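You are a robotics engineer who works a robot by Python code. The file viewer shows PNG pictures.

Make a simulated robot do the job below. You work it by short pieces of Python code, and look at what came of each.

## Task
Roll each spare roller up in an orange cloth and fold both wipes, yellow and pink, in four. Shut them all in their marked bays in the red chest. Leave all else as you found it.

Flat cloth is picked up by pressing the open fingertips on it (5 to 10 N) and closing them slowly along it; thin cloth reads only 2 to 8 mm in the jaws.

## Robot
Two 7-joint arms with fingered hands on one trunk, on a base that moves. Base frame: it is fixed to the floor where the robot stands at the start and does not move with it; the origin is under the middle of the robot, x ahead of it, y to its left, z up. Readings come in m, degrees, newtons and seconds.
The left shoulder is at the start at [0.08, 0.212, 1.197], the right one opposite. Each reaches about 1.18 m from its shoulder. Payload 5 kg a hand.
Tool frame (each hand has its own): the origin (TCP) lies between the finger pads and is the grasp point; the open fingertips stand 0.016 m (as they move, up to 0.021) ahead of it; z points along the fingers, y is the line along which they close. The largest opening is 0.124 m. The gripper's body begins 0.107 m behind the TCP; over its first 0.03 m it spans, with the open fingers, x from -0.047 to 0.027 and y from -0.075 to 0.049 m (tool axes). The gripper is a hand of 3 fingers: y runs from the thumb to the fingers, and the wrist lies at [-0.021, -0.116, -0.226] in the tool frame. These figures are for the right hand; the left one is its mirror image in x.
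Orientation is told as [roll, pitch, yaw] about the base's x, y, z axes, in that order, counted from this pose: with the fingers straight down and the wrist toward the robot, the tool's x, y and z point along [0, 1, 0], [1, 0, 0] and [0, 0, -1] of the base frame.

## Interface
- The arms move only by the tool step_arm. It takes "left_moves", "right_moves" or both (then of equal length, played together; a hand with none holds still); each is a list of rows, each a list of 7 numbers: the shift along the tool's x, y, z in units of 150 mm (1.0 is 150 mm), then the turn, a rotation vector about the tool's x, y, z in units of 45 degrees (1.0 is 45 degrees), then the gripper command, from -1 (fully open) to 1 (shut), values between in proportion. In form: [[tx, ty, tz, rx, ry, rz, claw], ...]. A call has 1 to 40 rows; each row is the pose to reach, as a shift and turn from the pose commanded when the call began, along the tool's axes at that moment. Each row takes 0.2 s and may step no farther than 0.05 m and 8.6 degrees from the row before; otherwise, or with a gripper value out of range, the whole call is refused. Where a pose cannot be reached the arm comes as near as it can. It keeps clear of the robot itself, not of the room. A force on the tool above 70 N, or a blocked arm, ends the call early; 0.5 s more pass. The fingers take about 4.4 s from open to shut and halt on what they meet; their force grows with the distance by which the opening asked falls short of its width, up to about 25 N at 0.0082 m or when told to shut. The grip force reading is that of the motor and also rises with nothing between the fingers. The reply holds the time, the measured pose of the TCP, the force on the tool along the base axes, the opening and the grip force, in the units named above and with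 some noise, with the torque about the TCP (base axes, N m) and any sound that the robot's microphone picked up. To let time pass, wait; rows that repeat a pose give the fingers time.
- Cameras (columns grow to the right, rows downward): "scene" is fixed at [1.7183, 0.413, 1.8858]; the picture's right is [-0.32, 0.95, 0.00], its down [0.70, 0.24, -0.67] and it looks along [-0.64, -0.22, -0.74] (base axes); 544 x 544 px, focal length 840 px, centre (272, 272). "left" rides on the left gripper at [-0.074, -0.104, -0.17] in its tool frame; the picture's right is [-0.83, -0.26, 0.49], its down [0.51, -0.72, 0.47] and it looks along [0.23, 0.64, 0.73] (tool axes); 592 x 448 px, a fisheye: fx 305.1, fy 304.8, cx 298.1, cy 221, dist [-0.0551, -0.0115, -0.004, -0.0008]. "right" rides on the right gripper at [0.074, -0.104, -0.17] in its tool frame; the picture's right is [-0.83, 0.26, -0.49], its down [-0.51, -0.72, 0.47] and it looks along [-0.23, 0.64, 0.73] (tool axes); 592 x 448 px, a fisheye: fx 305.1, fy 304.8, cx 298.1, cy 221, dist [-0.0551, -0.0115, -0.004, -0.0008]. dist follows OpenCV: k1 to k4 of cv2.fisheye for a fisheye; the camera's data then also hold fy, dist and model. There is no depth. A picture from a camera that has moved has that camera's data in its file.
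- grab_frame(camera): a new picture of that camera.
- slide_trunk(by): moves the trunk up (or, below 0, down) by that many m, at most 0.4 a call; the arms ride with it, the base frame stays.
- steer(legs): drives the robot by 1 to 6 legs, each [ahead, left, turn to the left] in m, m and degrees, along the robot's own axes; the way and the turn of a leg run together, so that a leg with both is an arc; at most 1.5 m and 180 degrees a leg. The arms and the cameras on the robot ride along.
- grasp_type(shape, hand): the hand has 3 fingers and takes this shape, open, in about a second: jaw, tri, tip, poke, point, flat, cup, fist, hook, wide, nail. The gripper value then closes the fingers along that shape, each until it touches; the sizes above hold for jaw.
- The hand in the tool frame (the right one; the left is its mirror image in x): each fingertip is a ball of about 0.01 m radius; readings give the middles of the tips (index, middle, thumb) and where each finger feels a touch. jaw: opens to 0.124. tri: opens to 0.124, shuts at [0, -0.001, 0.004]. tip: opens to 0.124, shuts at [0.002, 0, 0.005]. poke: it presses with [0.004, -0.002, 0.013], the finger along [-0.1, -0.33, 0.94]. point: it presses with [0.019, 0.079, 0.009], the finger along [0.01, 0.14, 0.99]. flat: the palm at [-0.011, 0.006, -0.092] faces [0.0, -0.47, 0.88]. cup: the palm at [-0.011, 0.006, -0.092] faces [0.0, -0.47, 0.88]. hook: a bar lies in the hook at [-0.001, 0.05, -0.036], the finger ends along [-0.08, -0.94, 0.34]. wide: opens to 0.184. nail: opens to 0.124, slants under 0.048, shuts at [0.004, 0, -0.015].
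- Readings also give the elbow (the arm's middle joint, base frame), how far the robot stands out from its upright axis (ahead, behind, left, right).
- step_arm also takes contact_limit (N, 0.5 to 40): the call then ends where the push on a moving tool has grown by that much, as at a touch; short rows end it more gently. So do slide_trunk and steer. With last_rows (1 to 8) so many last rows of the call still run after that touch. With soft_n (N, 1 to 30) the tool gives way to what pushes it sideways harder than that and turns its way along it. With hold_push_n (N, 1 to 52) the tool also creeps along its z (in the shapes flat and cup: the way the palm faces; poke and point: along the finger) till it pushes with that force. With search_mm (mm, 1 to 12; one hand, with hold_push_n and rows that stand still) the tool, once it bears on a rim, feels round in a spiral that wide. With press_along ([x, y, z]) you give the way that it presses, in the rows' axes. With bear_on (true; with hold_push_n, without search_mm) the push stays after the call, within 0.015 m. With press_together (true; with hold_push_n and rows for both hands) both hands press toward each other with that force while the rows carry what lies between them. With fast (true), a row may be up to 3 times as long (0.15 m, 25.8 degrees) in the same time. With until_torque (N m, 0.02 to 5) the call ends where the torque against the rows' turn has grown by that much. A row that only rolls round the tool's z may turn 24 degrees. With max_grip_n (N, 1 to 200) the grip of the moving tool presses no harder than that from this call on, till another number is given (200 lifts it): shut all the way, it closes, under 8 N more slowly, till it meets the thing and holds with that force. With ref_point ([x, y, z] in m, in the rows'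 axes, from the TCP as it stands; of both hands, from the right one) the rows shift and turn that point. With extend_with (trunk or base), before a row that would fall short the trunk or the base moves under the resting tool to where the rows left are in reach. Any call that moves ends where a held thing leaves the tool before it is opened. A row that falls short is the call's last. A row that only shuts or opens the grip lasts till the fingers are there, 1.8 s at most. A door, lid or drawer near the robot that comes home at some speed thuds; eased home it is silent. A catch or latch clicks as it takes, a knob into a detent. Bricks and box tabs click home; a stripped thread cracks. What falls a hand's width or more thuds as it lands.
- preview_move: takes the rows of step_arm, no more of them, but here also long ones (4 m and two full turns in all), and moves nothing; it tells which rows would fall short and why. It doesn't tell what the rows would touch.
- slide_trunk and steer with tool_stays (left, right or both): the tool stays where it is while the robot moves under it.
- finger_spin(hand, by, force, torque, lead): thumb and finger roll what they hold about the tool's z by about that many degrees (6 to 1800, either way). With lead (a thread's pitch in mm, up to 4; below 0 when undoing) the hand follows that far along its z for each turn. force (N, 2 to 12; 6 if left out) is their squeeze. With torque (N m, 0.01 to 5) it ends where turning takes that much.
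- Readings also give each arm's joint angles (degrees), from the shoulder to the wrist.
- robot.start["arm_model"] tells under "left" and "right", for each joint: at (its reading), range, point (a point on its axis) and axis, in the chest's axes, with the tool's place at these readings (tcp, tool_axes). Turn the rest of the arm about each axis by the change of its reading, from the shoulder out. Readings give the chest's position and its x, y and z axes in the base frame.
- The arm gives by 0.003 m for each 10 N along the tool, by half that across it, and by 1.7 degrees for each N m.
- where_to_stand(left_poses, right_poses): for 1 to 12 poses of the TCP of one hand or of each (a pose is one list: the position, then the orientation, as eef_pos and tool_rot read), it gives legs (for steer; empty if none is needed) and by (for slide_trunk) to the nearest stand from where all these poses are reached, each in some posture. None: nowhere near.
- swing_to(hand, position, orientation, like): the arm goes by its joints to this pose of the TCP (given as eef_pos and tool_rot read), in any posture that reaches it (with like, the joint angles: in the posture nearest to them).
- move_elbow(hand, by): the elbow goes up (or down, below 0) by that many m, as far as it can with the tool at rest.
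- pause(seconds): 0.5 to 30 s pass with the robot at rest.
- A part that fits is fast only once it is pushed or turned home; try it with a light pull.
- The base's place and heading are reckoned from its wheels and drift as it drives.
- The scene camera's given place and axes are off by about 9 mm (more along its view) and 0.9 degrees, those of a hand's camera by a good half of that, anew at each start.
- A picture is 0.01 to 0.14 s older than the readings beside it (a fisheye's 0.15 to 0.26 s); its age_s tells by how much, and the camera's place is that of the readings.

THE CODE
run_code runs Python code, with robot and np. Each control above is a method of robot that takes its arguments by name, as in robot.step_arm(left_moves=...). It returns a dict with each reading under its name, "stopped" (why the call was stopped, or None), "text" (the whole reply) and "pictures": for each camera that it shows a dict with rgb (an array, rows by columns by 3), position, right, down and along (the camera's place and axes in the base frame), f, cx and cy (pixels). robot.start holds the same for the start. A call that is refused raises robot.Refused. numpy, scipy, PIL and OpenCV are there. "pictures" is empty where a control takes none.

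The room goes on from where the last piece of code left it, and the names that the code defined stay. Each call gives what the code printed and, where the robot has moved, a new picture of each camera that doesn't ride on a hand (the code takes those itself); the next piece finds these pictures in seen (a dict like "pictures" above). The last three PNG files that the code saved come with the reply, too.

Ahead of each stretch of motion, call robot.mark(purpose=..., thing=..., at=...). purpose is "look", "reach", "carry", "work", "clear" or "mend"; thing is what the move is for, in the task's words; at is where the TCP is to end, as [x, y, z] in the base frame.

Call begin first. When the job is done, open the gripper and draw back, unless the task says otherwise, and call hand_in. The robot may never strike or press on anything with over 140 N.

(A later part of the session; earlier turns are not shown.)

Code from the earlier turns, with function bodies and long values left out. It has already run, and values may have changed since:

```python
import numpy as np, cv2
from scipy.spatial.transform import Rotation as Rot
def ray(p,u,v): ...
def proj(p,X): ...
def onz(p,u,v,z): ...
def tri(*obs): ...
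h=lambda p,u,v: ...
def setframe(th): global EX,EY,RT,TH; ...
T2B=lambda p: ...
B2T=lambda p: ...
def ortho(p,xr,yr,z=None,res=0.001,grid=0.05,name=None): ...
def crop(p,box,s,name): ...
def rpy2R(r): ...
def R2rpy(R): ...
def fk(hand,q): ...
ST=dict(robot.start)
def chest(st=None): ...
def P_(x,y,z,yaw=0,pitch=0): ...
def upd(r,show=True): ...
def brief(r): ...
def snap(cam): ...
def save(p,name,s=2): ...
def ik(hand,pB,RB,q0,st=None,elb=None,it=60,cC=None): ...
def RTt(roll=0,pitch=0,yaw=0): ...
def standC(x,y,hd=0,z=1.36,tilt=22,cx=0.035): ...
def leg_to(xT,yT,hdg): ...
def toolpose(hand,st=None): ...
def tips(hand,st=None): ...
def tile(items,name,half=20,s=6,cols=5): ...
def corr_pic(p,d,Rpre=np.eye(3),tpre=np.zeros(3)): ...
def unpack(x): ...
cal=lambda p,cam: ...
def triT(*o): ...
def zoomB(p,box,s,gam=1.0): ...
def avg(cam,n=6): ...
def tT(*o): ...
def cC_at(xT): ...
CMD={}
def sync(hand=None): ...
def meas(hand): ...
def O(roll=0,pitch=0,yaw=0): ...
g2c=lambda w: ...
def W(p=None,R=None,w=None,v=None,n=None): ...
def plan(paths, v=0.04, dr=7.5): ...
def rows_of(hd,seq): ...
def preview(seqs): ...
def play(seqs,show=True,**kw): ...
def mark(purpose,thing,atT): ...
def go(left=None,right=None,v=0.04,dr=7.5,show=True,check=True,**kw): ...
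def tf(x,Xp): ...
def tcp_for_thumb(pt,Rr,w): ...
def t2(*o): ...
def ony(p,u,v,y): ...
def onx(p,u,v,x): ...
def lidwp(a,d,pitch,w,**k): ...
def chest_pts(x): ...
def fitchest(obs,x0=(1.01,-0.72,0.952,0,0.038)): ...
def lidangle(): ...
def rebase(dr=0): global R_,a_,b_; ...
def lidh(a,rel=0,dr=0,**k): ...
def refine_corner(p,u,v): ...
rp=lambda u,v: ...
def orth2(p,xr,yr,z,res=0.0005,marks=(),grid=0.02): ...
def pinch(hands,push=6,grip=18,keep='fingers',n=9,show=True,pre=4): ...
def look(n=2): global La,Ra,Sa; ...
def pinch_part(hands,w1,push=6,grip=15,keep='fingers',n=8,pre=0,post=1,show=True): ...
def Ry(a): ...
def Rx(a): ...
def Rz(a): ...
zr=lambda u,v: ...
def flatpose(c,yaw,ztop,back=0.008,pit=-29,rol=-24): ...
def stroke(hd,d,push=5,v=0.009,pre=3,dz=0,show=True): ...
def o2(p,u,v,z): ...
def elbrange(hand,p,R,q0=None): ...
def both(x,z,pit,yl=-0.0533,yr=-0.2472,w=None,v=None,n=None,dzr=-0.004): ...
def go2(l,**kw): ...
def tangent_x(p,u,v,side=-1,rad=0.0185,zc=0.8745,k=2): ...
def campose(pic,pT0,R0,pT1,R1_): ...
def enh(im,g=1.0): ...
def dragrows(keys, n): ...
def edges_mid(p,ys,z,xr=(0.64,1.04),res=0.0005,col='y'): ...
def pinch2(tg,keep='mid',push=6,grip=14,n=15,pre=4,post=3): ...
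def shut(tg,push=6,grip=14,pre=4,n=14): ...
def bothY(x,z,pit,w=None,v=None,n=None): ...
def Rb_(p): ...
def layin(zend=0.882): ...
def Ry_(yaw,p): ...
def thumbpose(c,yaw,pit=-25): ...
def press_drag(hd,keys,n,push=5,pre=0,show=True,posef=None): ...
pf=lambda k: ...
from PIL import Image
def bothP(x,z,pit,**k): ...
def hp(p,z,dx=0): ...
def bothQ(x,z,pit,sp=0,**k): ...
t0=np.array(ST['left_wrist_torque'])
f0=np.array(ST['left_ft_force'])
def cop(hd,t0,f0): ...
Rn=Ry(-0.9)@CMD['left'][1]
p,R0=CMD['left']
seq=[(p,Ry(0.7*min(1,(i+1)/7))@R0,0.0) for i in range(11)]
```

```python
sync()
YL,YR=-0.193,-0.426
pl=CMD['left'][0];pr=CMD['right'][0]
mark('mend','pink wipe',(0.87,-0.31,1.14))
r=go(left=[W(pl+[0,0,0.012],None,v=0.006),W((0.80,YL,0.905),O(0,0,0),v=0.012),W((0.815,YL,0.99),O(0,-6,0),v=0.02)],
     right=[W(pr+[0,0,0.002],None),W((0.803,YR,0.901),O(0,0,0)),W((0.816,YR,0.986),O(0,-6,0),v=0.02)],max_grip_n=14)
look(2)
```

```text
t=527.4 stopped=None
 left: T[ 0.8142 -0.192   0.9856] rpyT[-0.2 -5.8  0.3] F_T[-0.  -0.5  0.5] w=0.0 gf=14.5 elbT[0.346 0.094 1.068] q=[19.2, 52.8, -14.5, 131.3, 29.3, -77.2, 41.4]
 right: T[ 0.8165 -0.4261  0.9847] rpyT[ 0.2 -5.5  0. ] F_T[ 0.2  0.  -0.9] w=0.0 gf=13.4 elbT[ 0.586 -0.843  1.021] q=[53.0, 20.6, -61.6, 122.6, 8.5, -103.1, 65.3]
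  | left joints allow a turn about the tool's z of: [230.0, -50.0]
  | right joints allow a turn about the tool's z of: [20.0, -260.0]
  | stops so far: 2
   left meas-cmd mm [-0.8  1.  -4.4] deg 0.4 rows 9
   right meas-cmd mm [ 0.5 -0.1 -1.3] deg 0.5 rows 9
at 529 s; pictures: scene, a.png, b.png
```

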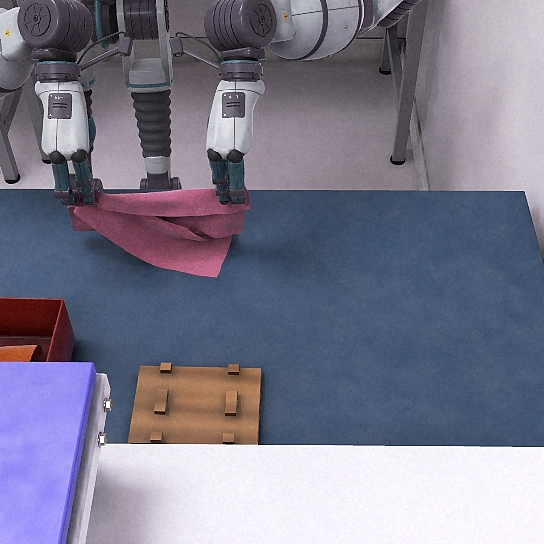

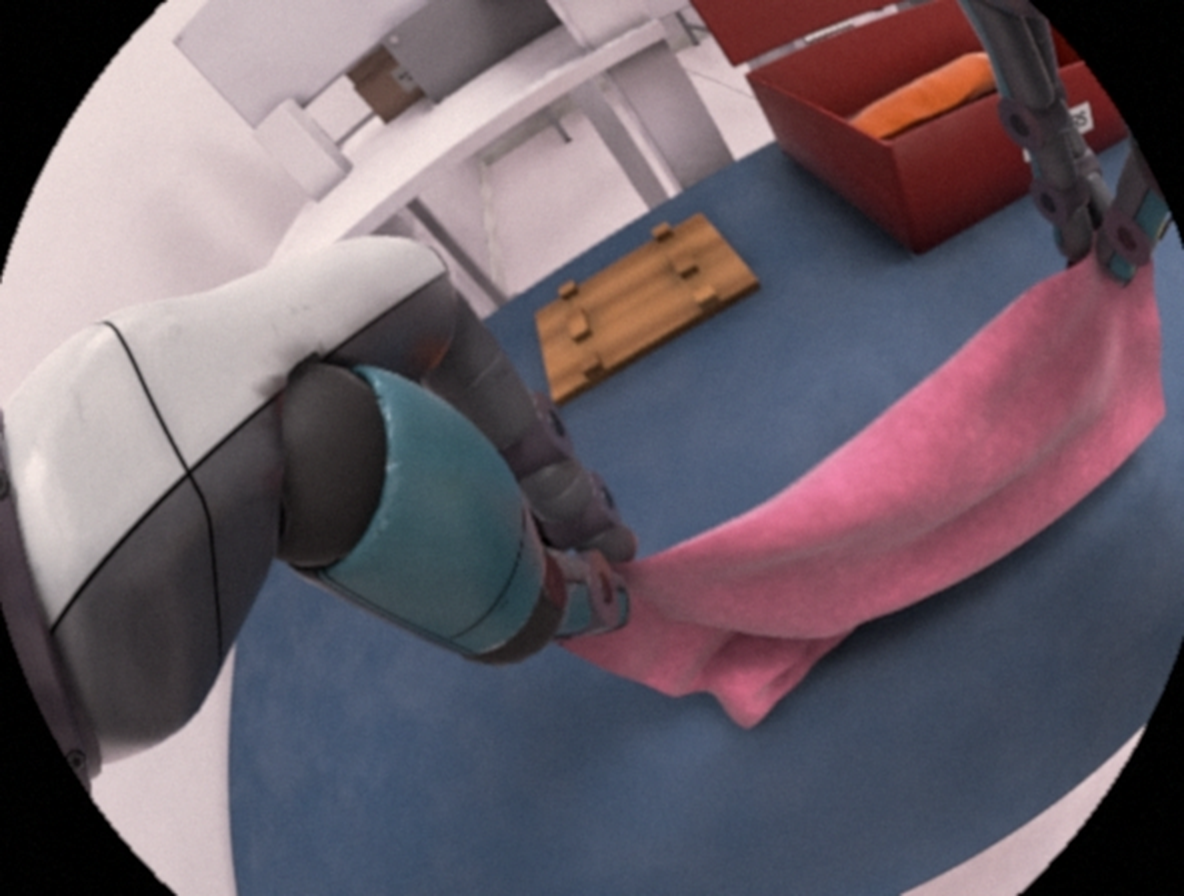

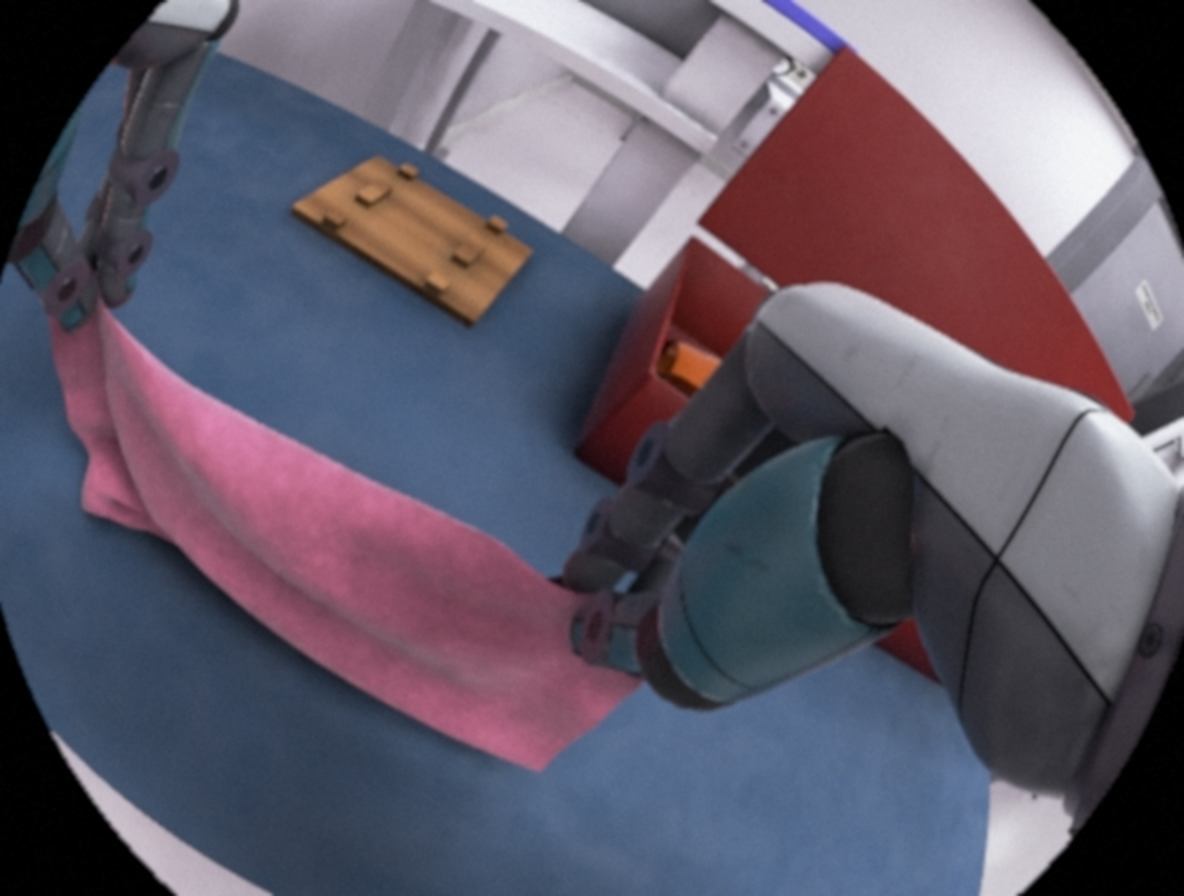

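```python
La=avg('left',8);Ra=avg('right',8);Sa=avg('scene',12)
Image.fromarray(enh(zoomB(Sa,(45,165,265,295),6))).save('c.png')
Image.fromarray(enh(zoomB(La,(440,80,592,300),5))).save('a.png')
print(t2((La,1165,410),(Ra,540,770)));print(t2((La,752,728),(Ra,86,510)))
print(np.round(B2T(onz(Sa,217,277,0.857)),3))
```

```text
(array([ 0.772 , -0.4597,  0.8895]), [0.0011, 0.0011])
(array([ 0.7764, -0.1908,  0.8362]), [0.0002, 0.0002])
[ 0.874 -0.214  0.857]
at 536 s; pictures: c.png, a.png
```

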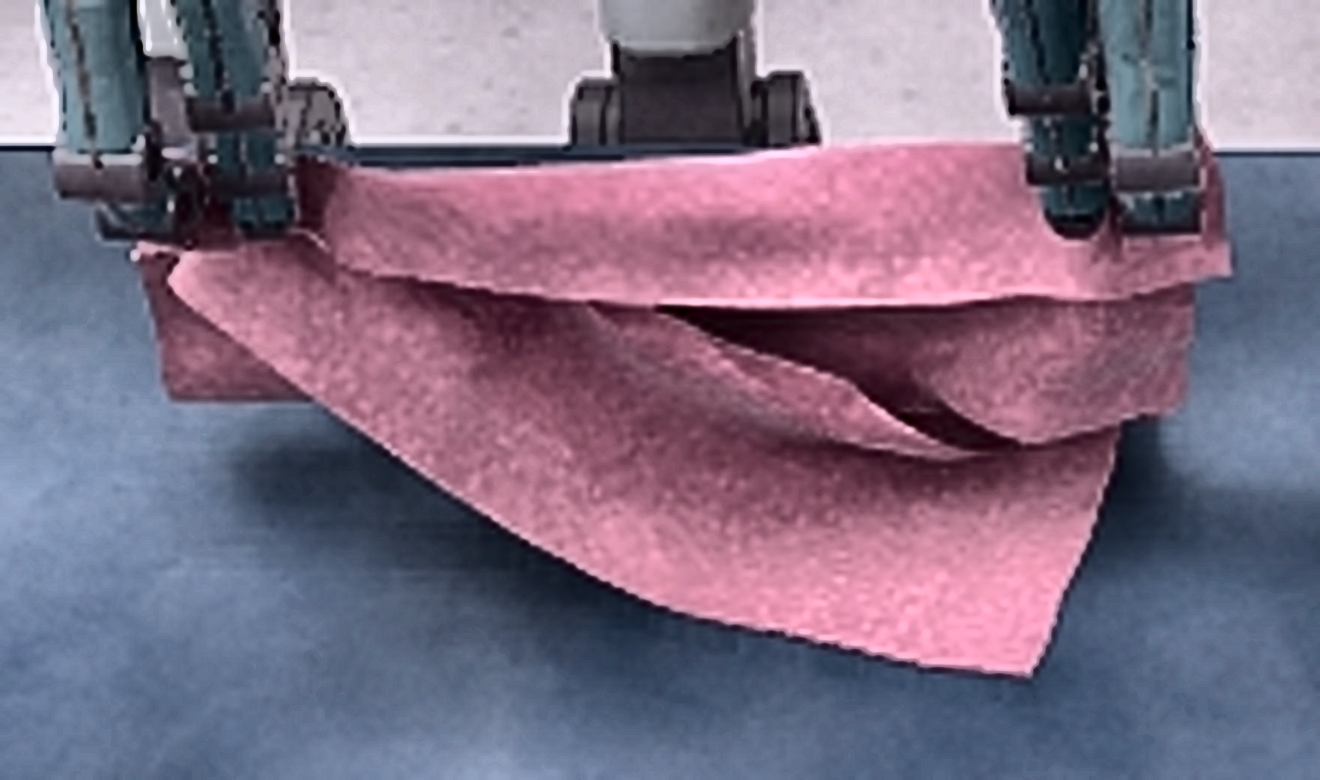

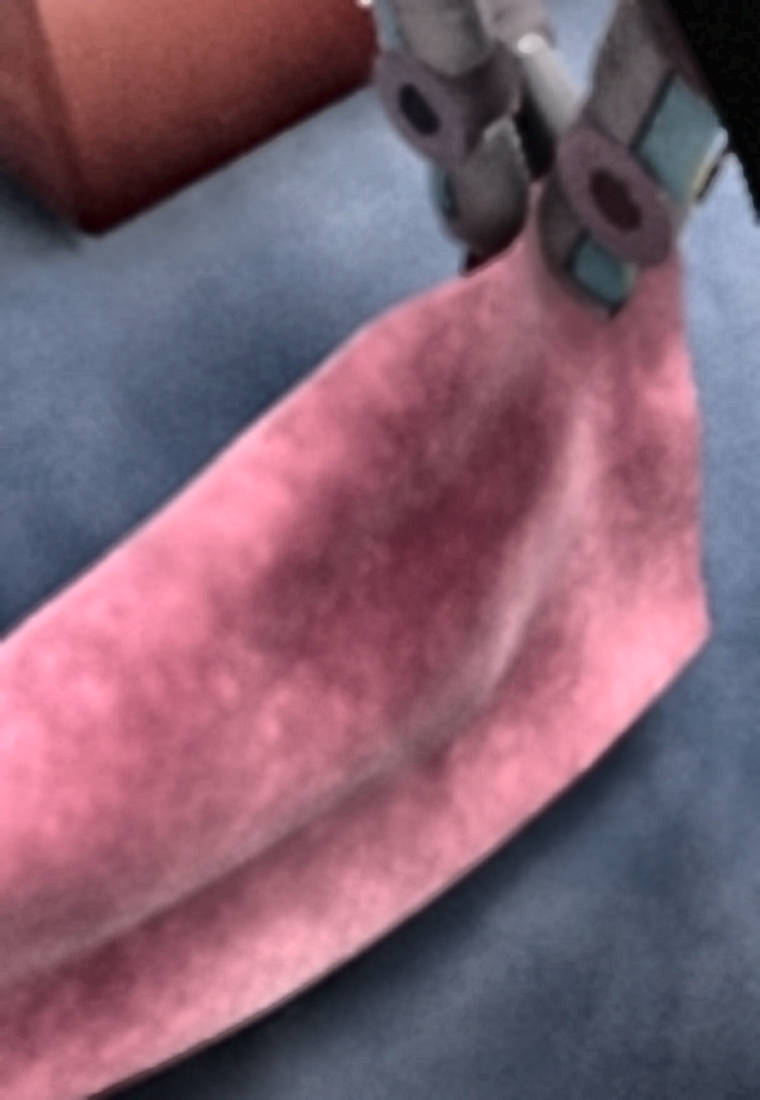

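```python
mark('mend','pink wipe',(0.785,-0.22,1.075))
r=go(left=[W((0.80,-0.202,1.035),O(0,-10,0),v=0.015),W((0.785,-0.222,1.075),O(0,-14,0),v=0.015)],
     right=[W((0.805,-0.429,0.982),O(0,-8,0)),W((0.795,-0.432,0.972),O(0,-10,0))],max_grip_n=14)
look(4)
Image.fromarray(enh(zoomB(Sa,(45,125,265,295),5))).save('c.png')
```

```text
t=538.4 stopped=None
 left: T[ 0.7846 -0.2207  1.071 ] rpyT[ -0.2 -13.8   0.3] F_T[ 0.  -0.9  0. ] w=0.0 gf=13.7 elbT[0.35  0.099 1.075] q=[20.0, 53.4, -11.2, 142.4, 26.4, -82.6, 45.9]
 right: T[ 0.7953 -0.4318  0.9717] rpyT[-0.  -9.7 -0. ] F_T[-0.   0.5 -0.1] w=0.0 gf=14.2 elbT[ 0.567 -0.858  1.011] q=[50.5, 22.5, -64.9, 125.9, 1.7, -102.0, 67.2]
  | left joints allow a turn about the tool's z of: [250.0, -40.0]
  | right joints allow a turn about the tool's z of: [20.0, -270.0]
  | stops so far: 2
   left meas-cmd mm [-0.4  1.3 -4. ] deg 0.4 rows 7
   right meas-cmd mm [ 0.3  0.2 -0.3] deg 0.3 rows 7
at 540 s; pictures: scene, a.png, b.png, c.png
```

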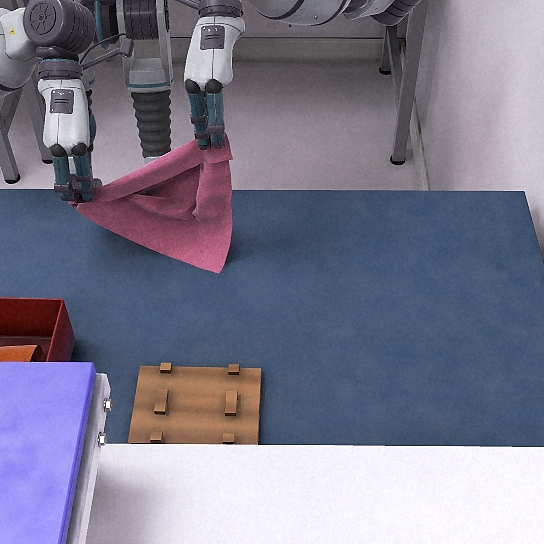

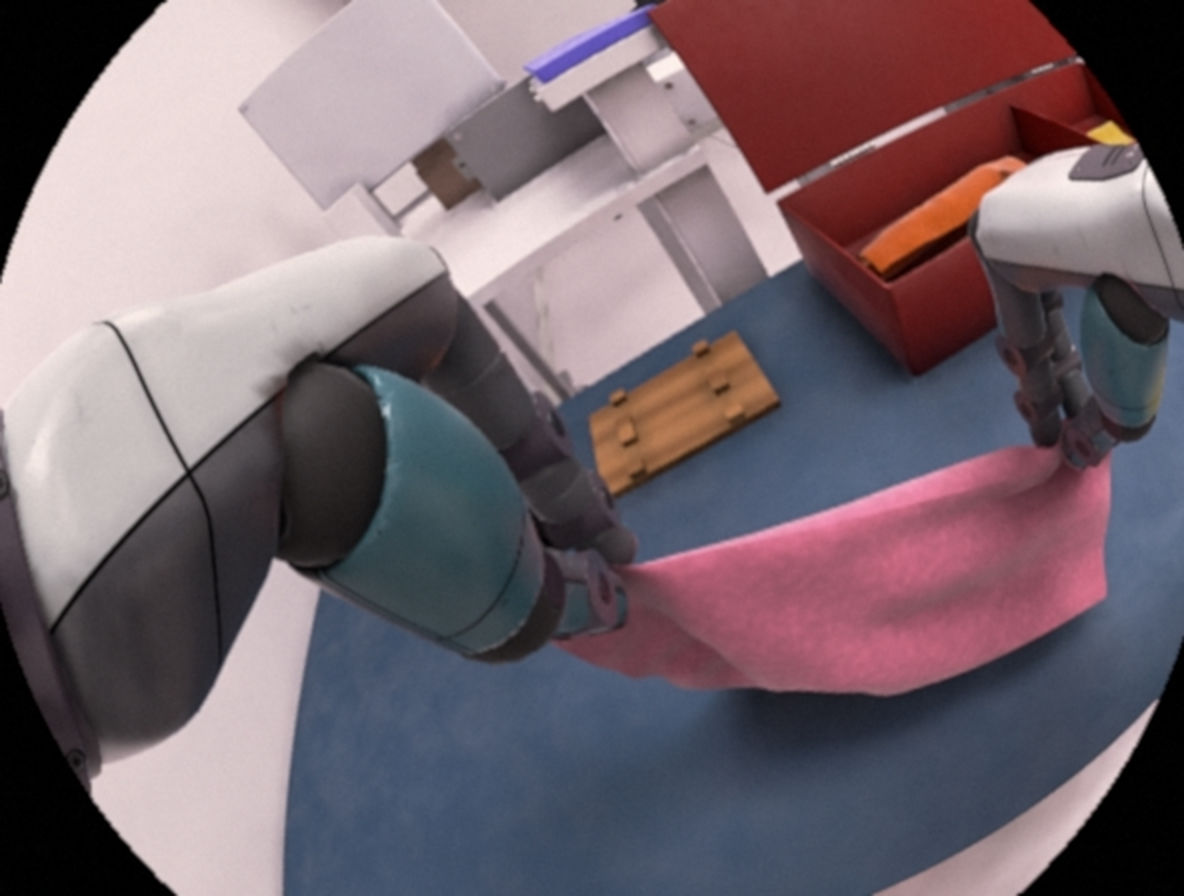

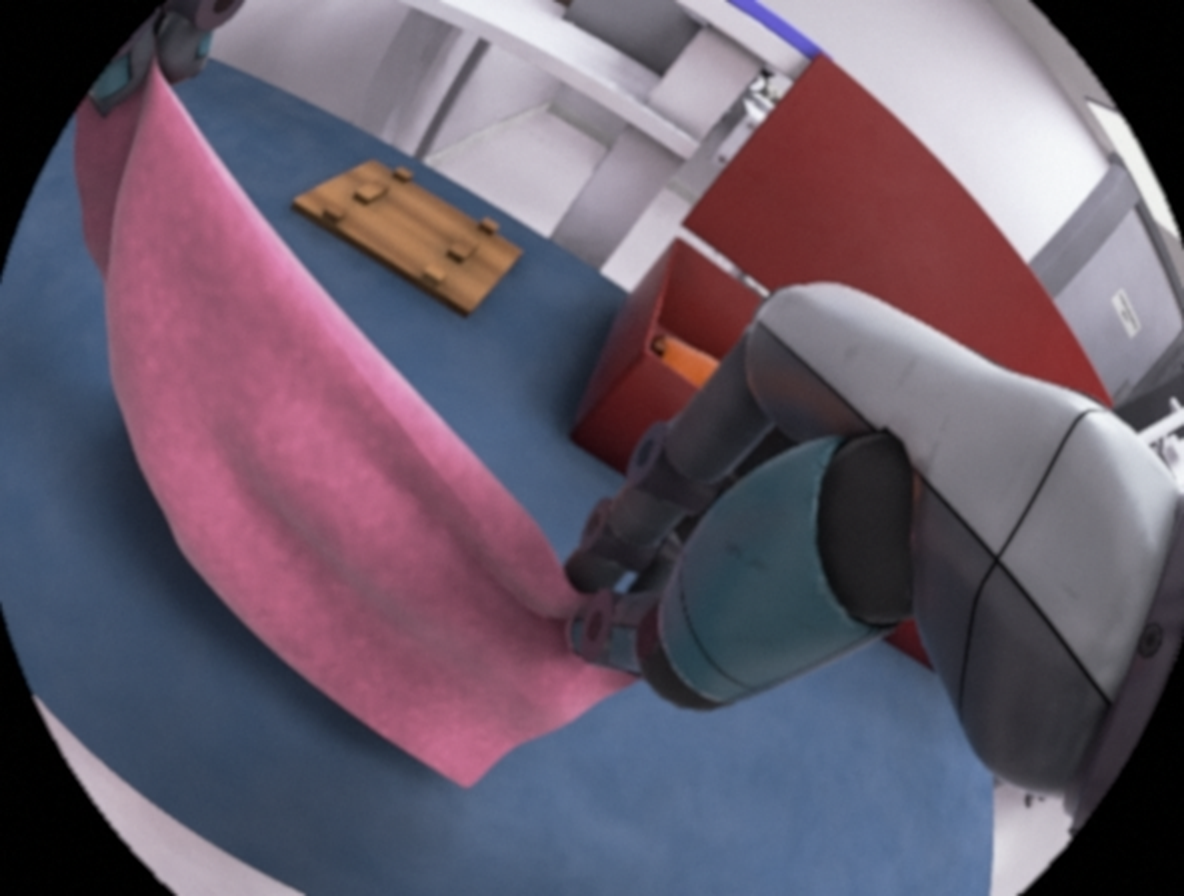

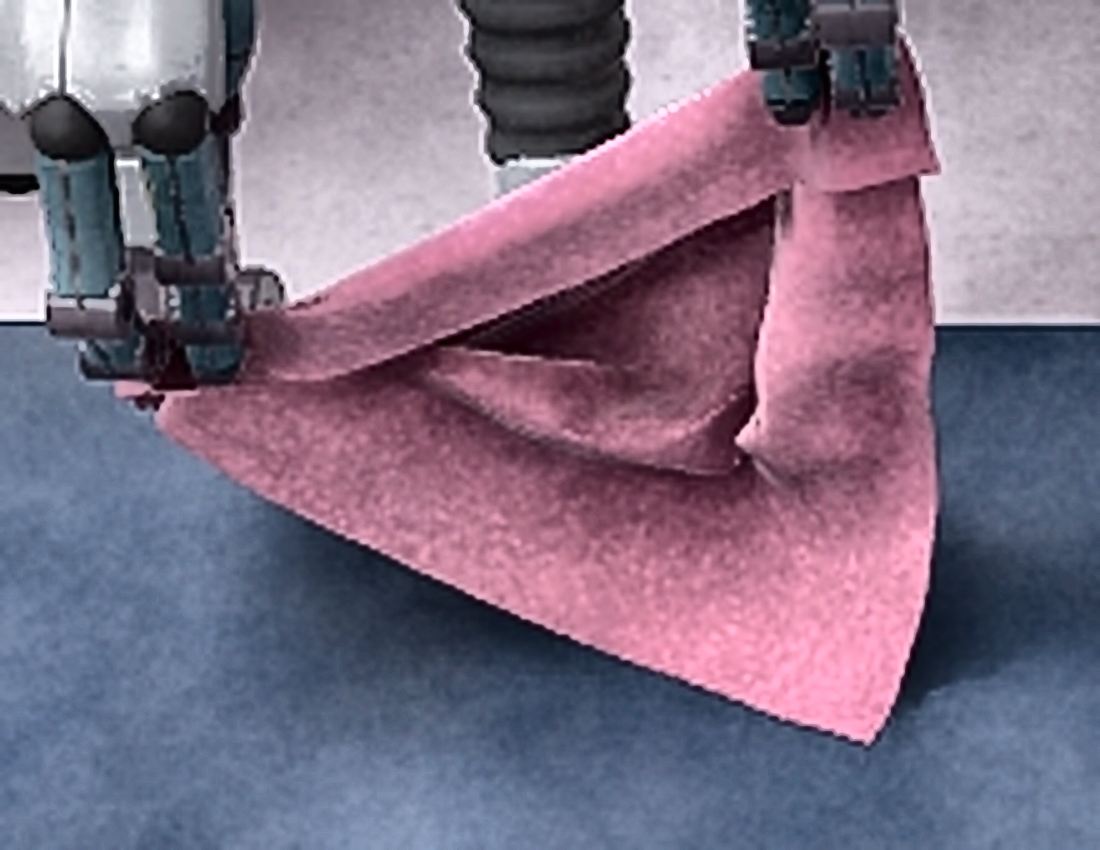

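```python
print(np.round(B2T(onz(Sa,45+872/5,125+743/5,0.857)),3),t2((La,1105,597),(Ra,467,787)))
mark('work','pink wipe',(0.835,-0.24,0.878))
r=go(left=[W((0.742,-0.222,1.035),O(0,-14,0),v=0.016),W((0.725,-0.229,0.98),O(0,-12,0),v=0.016),W((0.76,-0.241,0.95),O(0,-8,0),v=0.014)],
     right=[W((0.768,-0.436,0.957),O(0,-10,0)),W((0.783,-0.447,0.927),O(0,-8,0)),W((0.815,-0.461,0.897),O(0,-5,0))],max_grip_n=14)
look(4)
Image.fromarray(enh(zoomB(Sa,(35,165,265,295),5))).save('c.png')
```

```text
[ 0.866 -0.21   0.857] (array([ 0.7441, -0.4465,  0.8388]), [0.0001, 0.0001])
PREVIEW: left hand would fall short: row 2, 3, 4, 5, 6, 7 (row 2: joint 4 at its end (1 is at the shoulder); short by 0.015 m and 0.0 degrees; another posture of the arm reaches the last pose; with extend_with the robot looks for a place from which the rows are in reach)
left fingertips at the last pose, as now bent (base frame): [[0.804, -0.017, 0.942], [0.797, 0.005, 0.942], [0.786, -0.012, 0.941]]
right fingertips at the last pose, as now bent (base frame): [[0.916, -0.197, 0.892], [0.923, -0.22, 0.893], [0.903, -0.21, 0.891]]
at 543 s; pictures: scene, a.png, b.png, c.png
```

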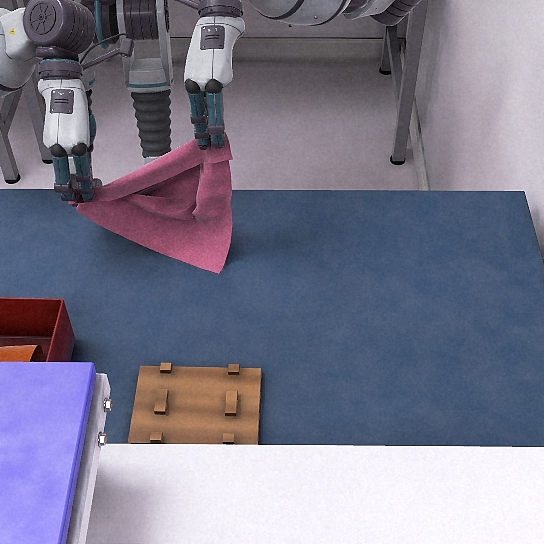

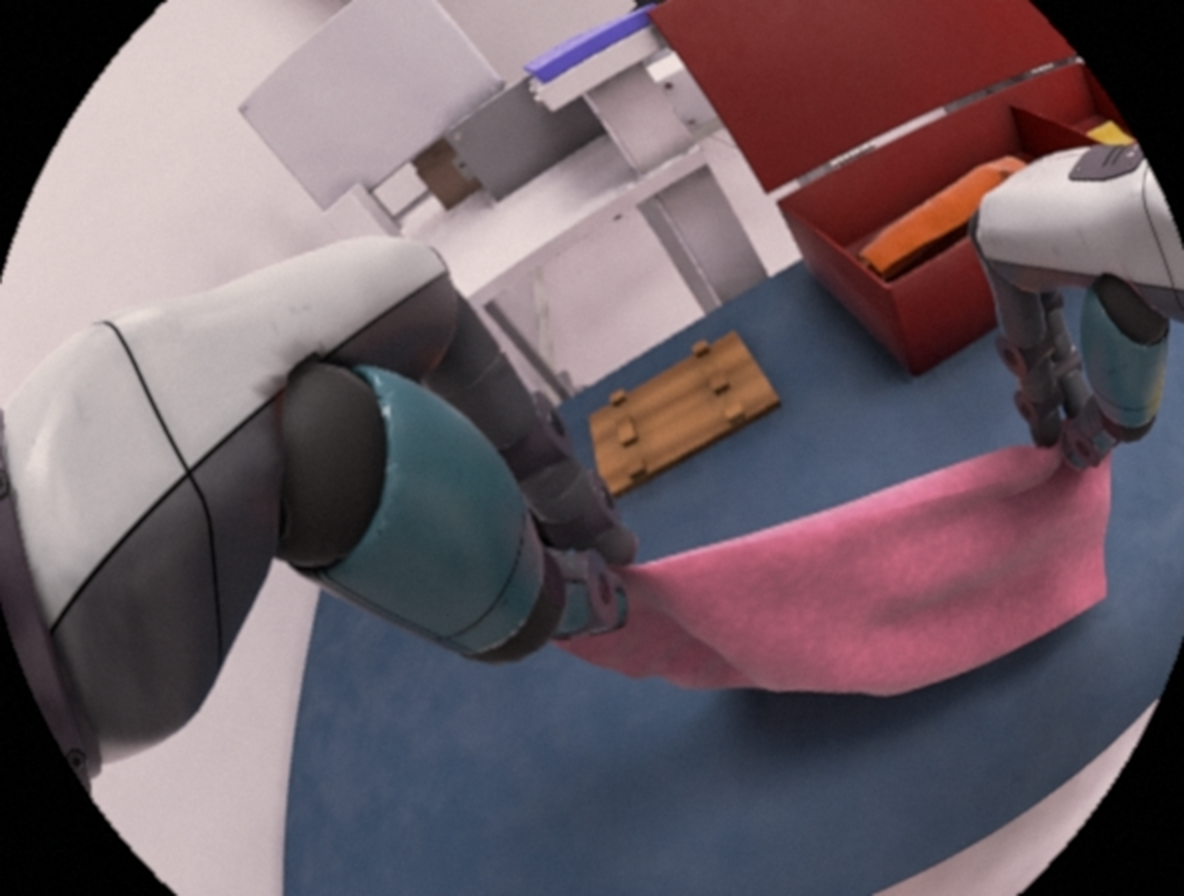

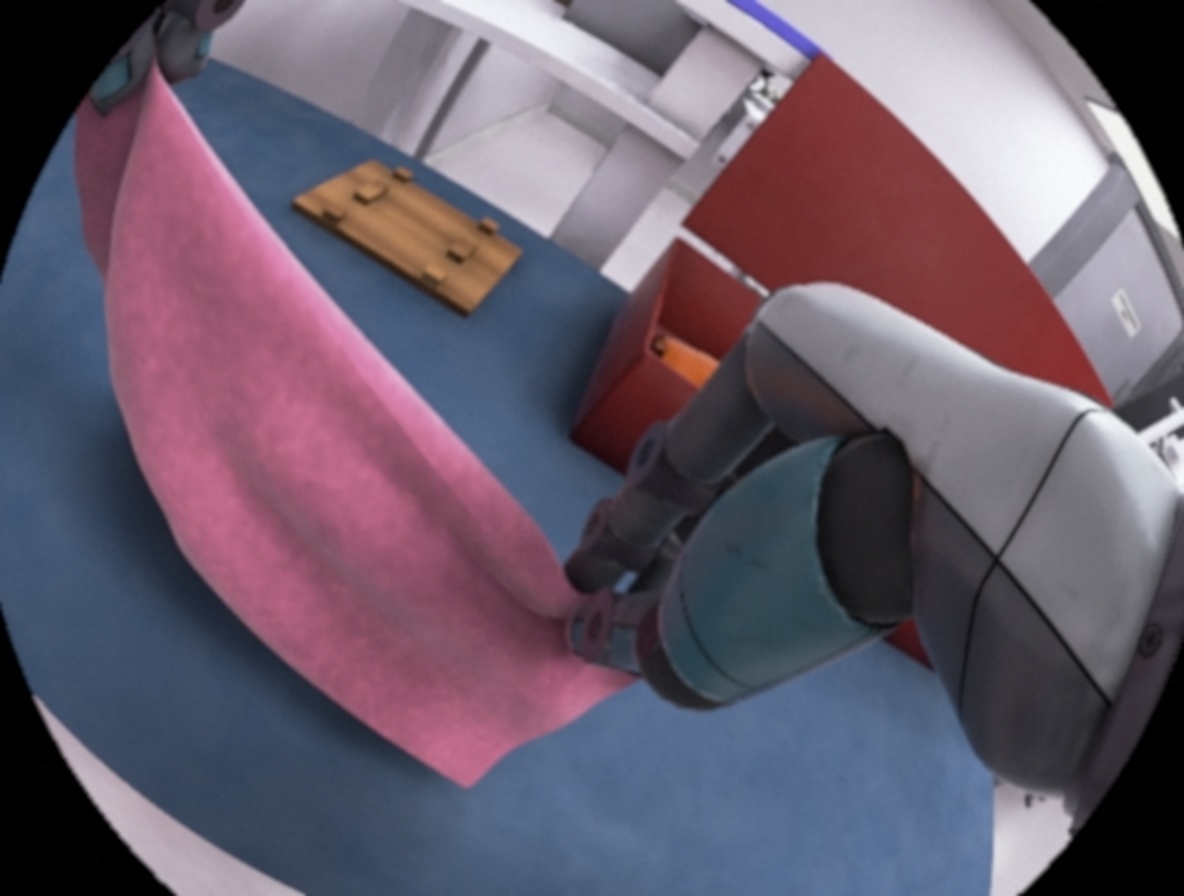

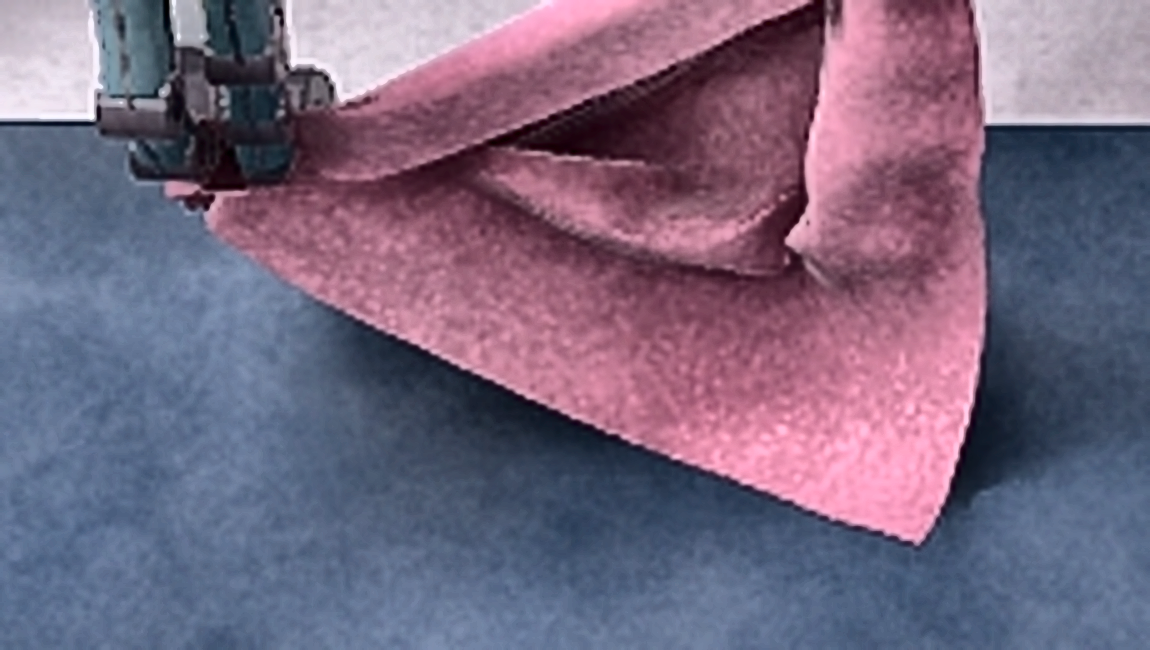

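```python
r=go(left=[W((0.76,-0.223,1.035),O(0,-4,0),v=0.016),W((0.742,-0.232,0.985),O(0,0,0),v=0.016),W((0.765,-0.243,0.952),O(0,0,0),v=0.014)],
     right=[W((0.792,-0.438,0.958),O(0,-9,0)),W((0.803,-0.449,0.93),O(0,-7,0)),W((0.828,-0.461,0.90),O(0,-4,0))],max_grip_n=14)
look(4)
Image.fromarray(enh(zoomB(Sa,(35,165,265,295),5))).save('c.png')
```

```text
t=548.2 stopped=None
 left: T[ 0.7645 -0.2422  0.9484] rpyT[-0.3  0.1  0.2] F_T[ 0.1 -0.3  0.9] w=0.0 gf=13.8 elbT[0.344 0.074 1.042] q=[18.6, 49.4, -20.2, 134.8, 26.1, -84.0, 44.7]
 right: T[ 0.8289 -0.461   0.9   ] rpyT[ 0.  -3.7 -0. ] F_T[ 0.1  0.3 -0.1] w=0.0 gf=14.4 elbT[ 0.549 -0.886  1.01 ] q=[48.6, 25.9, -63.3, 118.0, 7.5, -92.6, 66.2]
  | left joints allow a turn about the tool's z of: [240.0, -40.0]
  | right joints allow a turn about the tool's z of: [30.0, -260.0]
  | stops so far: 2
   left meas-cmd mm [-0.5  0.8 -3.6] deg 0.4 rows 10
   right meas-cmd mm [0.9 0.  0. ] deg 0.3 rows 10
at 550 s; pictures: scene, a.png, b.png, c.png
```

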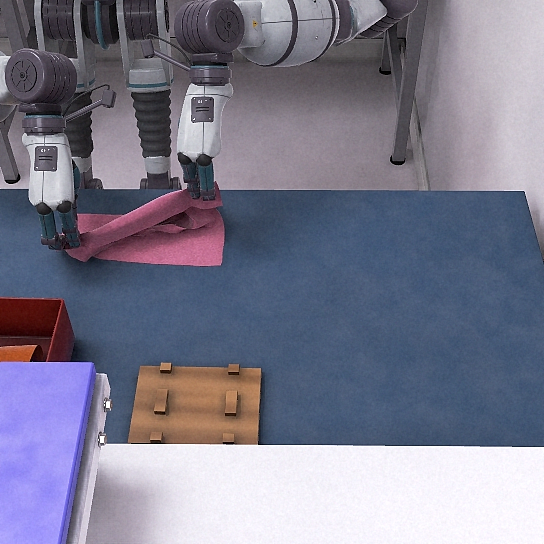

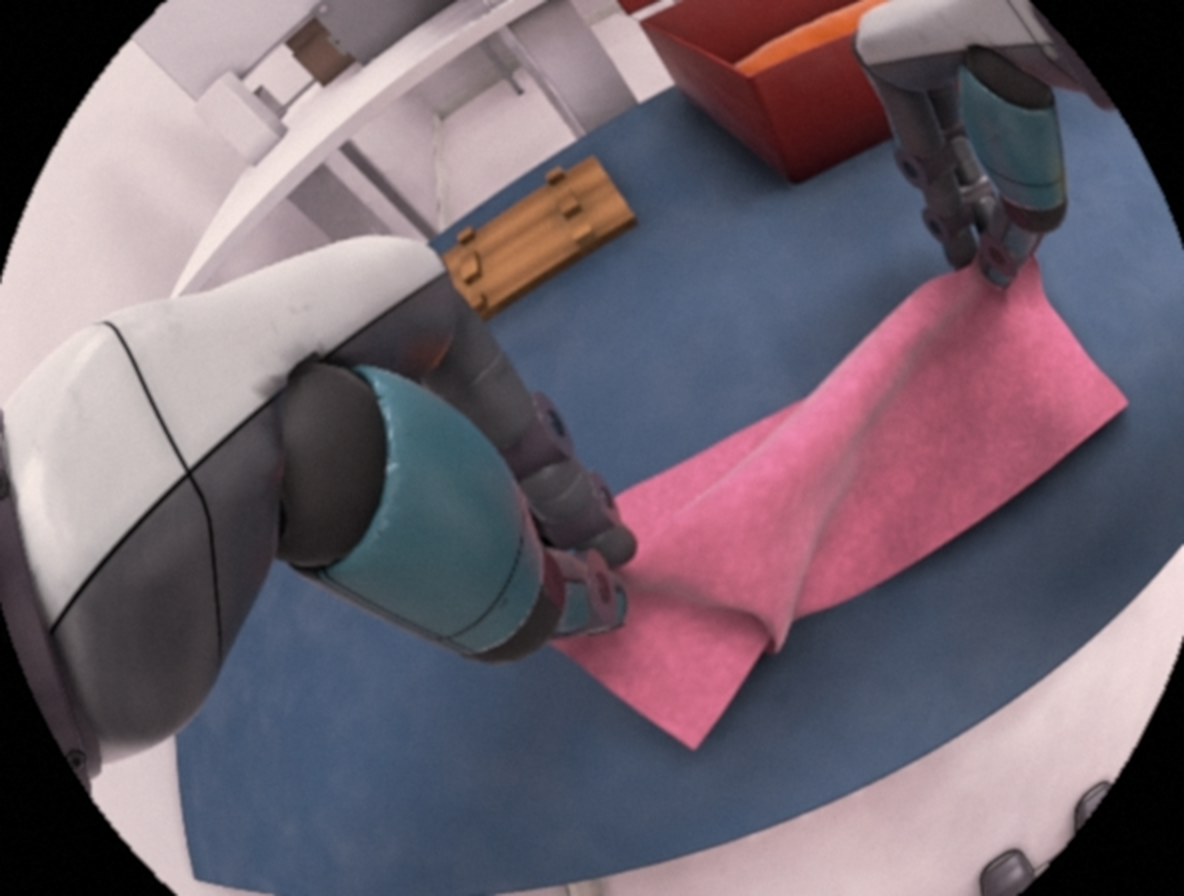

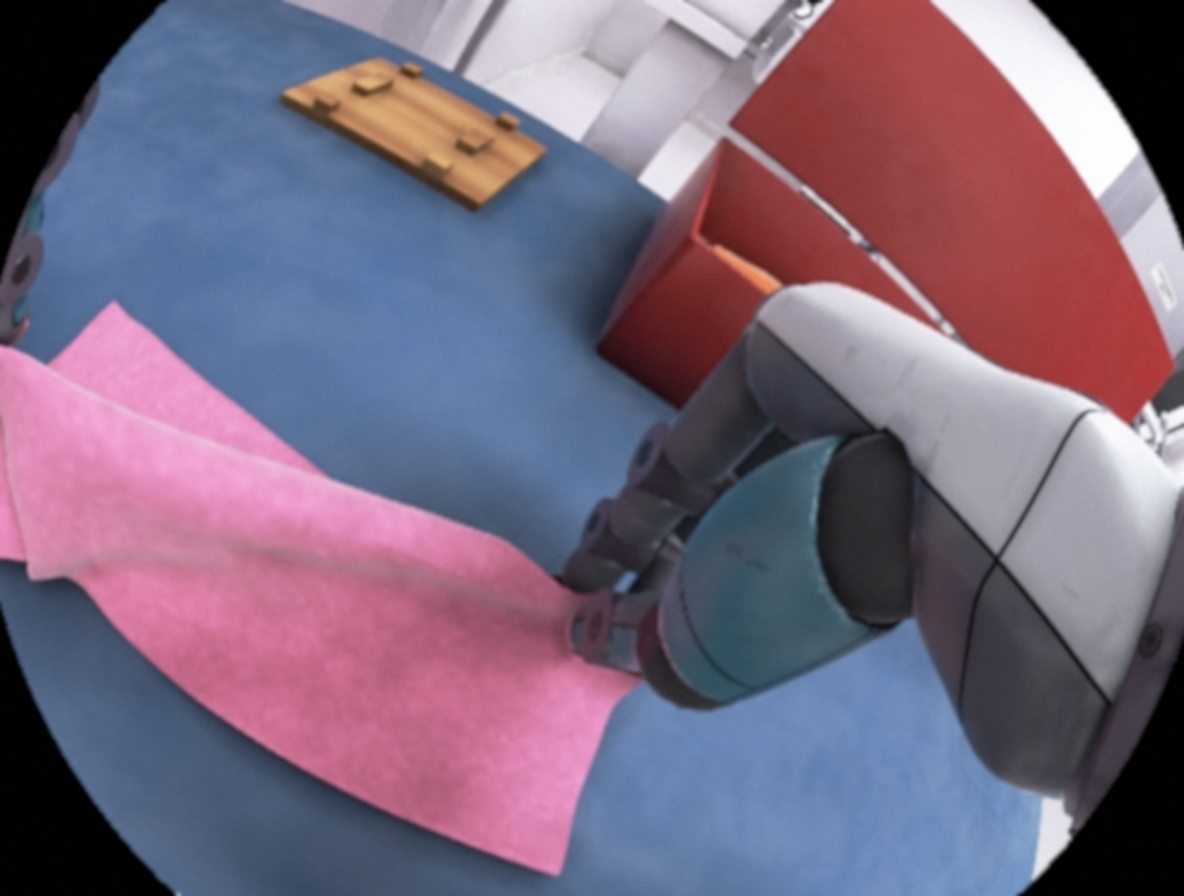

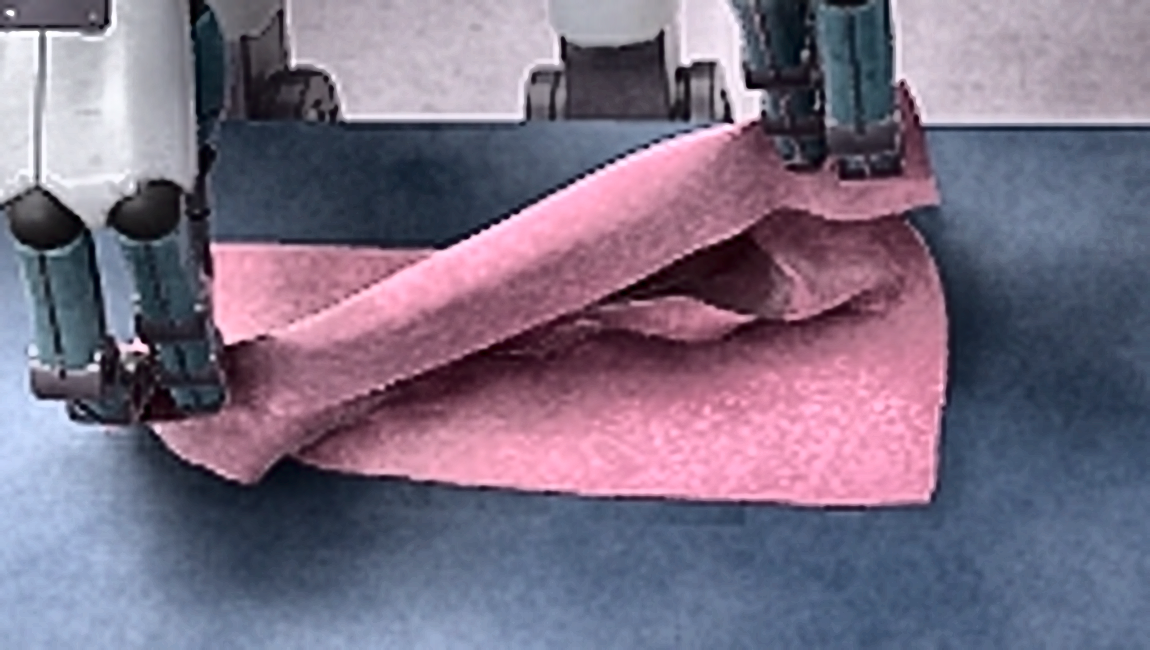

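```python
La=avg('left',6);Ra=avg('right',6);Sa=avg('scene',10)
Image.fromarray(enh(orth2(Sa,(0.66,0.90),(-0.54,-0.16),0.858,res=0.0004))).save('c.png')
Image.fromarray(enh(orth2(La,(0.66,0.90),(-0.54,-0.16),0.858,res=0.0004))).save('a.png')
Image.fromarray(enh(orth2(Ra,(0.66,0.90),(-0.54,-0.16),0.853,res=0.0004))).save('b.png')
print(t2((La,1127,403),(Ra,558,876)),t2((La,775,652),(Ra,30,579)))
```

```text
(array([ 0.7291, -0.4872,  0.8638]), [0.0023, 0.0023]) (array([ 0.7251, -0.2781,  0.8667]), [0.0029, 0.0029])
at 555 s; pictures: c.png, a.png, b.png
```

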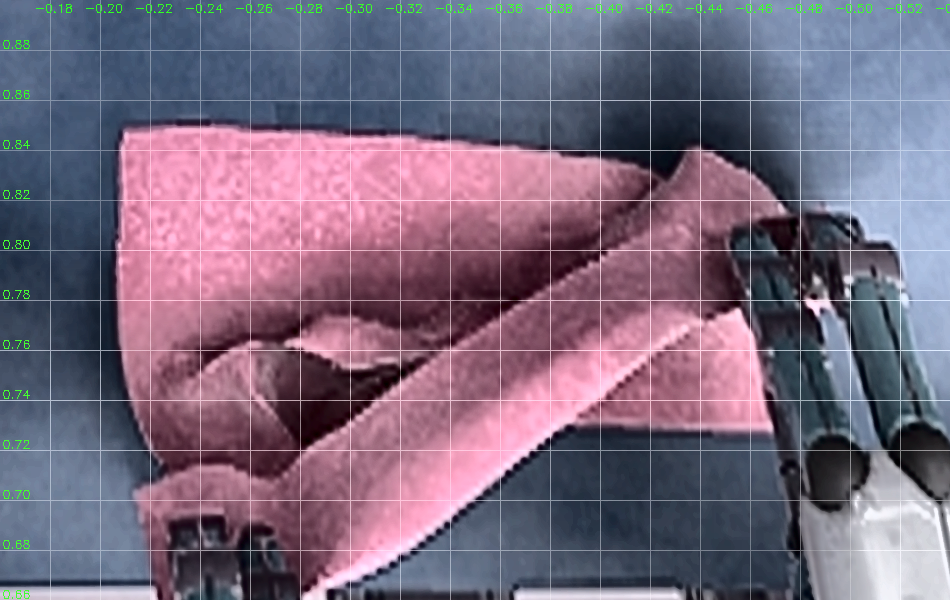

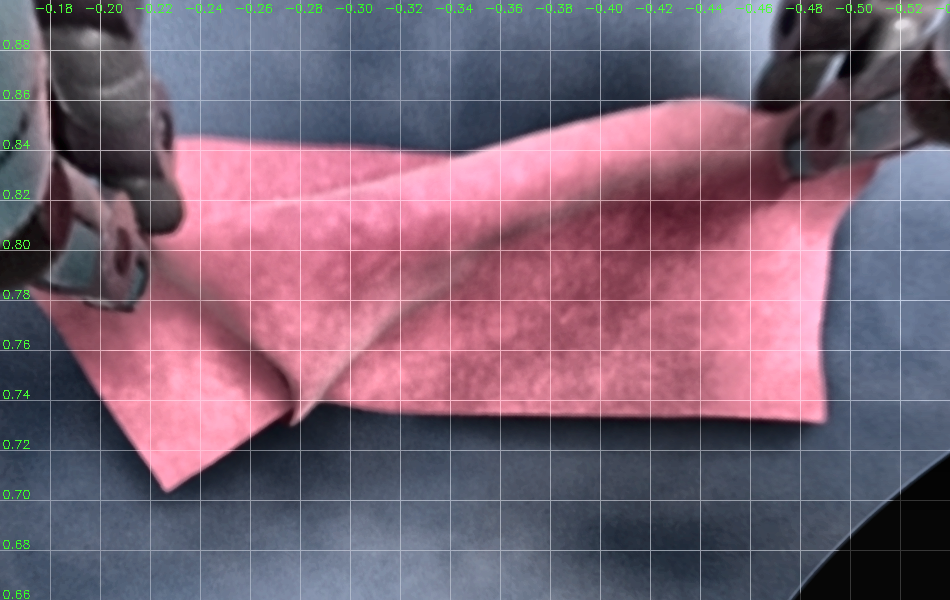

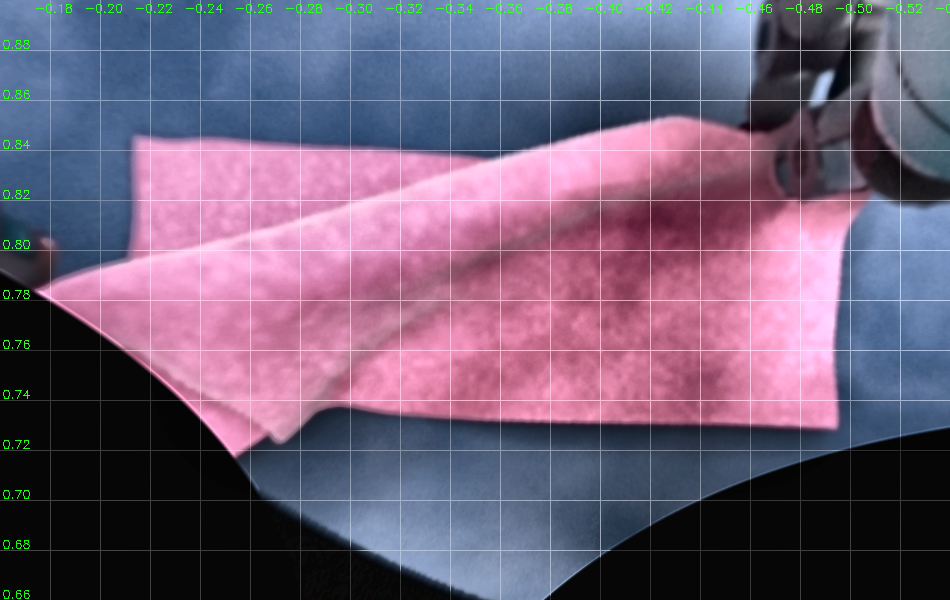

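```python
r=go(left=[W((0.79,-0.244,0.928),O(0,0,0),v=0.012),W((0.818,-0.242,0.897),O(0,0,0),v=0.01)],
     right=[W((0.838,-0.469,0.894),O(0,-2,0)),W((0.842,-0.474,0.887),O(0,0,0))],max_grip_n=14)
look(4)
Image.fromarray(enh(zoomB(Sa,(25,175,255,295),5))).save('c.png')
```

```text
t=557.2 stopped=None
 left: T[ 0.8176 -0.2409  0.8926] rpyT[-0.4  0.1  0.2] F_T[ 0.3 -0.5  0.5] w=0.0 gf=14.2 elbT[0.362 0.047 1.019] q=[21.3, 45.2, -23.9, 124.4, 23.2, -77.8, 41.1]
 right: T[ 0.8426 -0.4738  0.8862] rpyT[0.1 0.1 0. ] F_T[0.1 0.2 0.1] w=0.0 gf=13.9 elbT[ 0.55  -0.89   1.013] q=[48.9, 26.4, -61.3, 114.9, 12.2, -91.1, 64.1]
  | left joints allow a turn about the tool's z of: [230.0, -70.0]
  | right joints allow a turn about the tool's z of: [30.0, -250.0]
  | stops so far: 2
   left meas-cmd mm [-0.4  1.1 -4.4] deg 0.5 rows 8
   right meas-cmd mm [ 0.6  0.2 -0.8] deg 0.1 rows 8
at 559 s; pictures: scene, a.png, b.png, c.png
```

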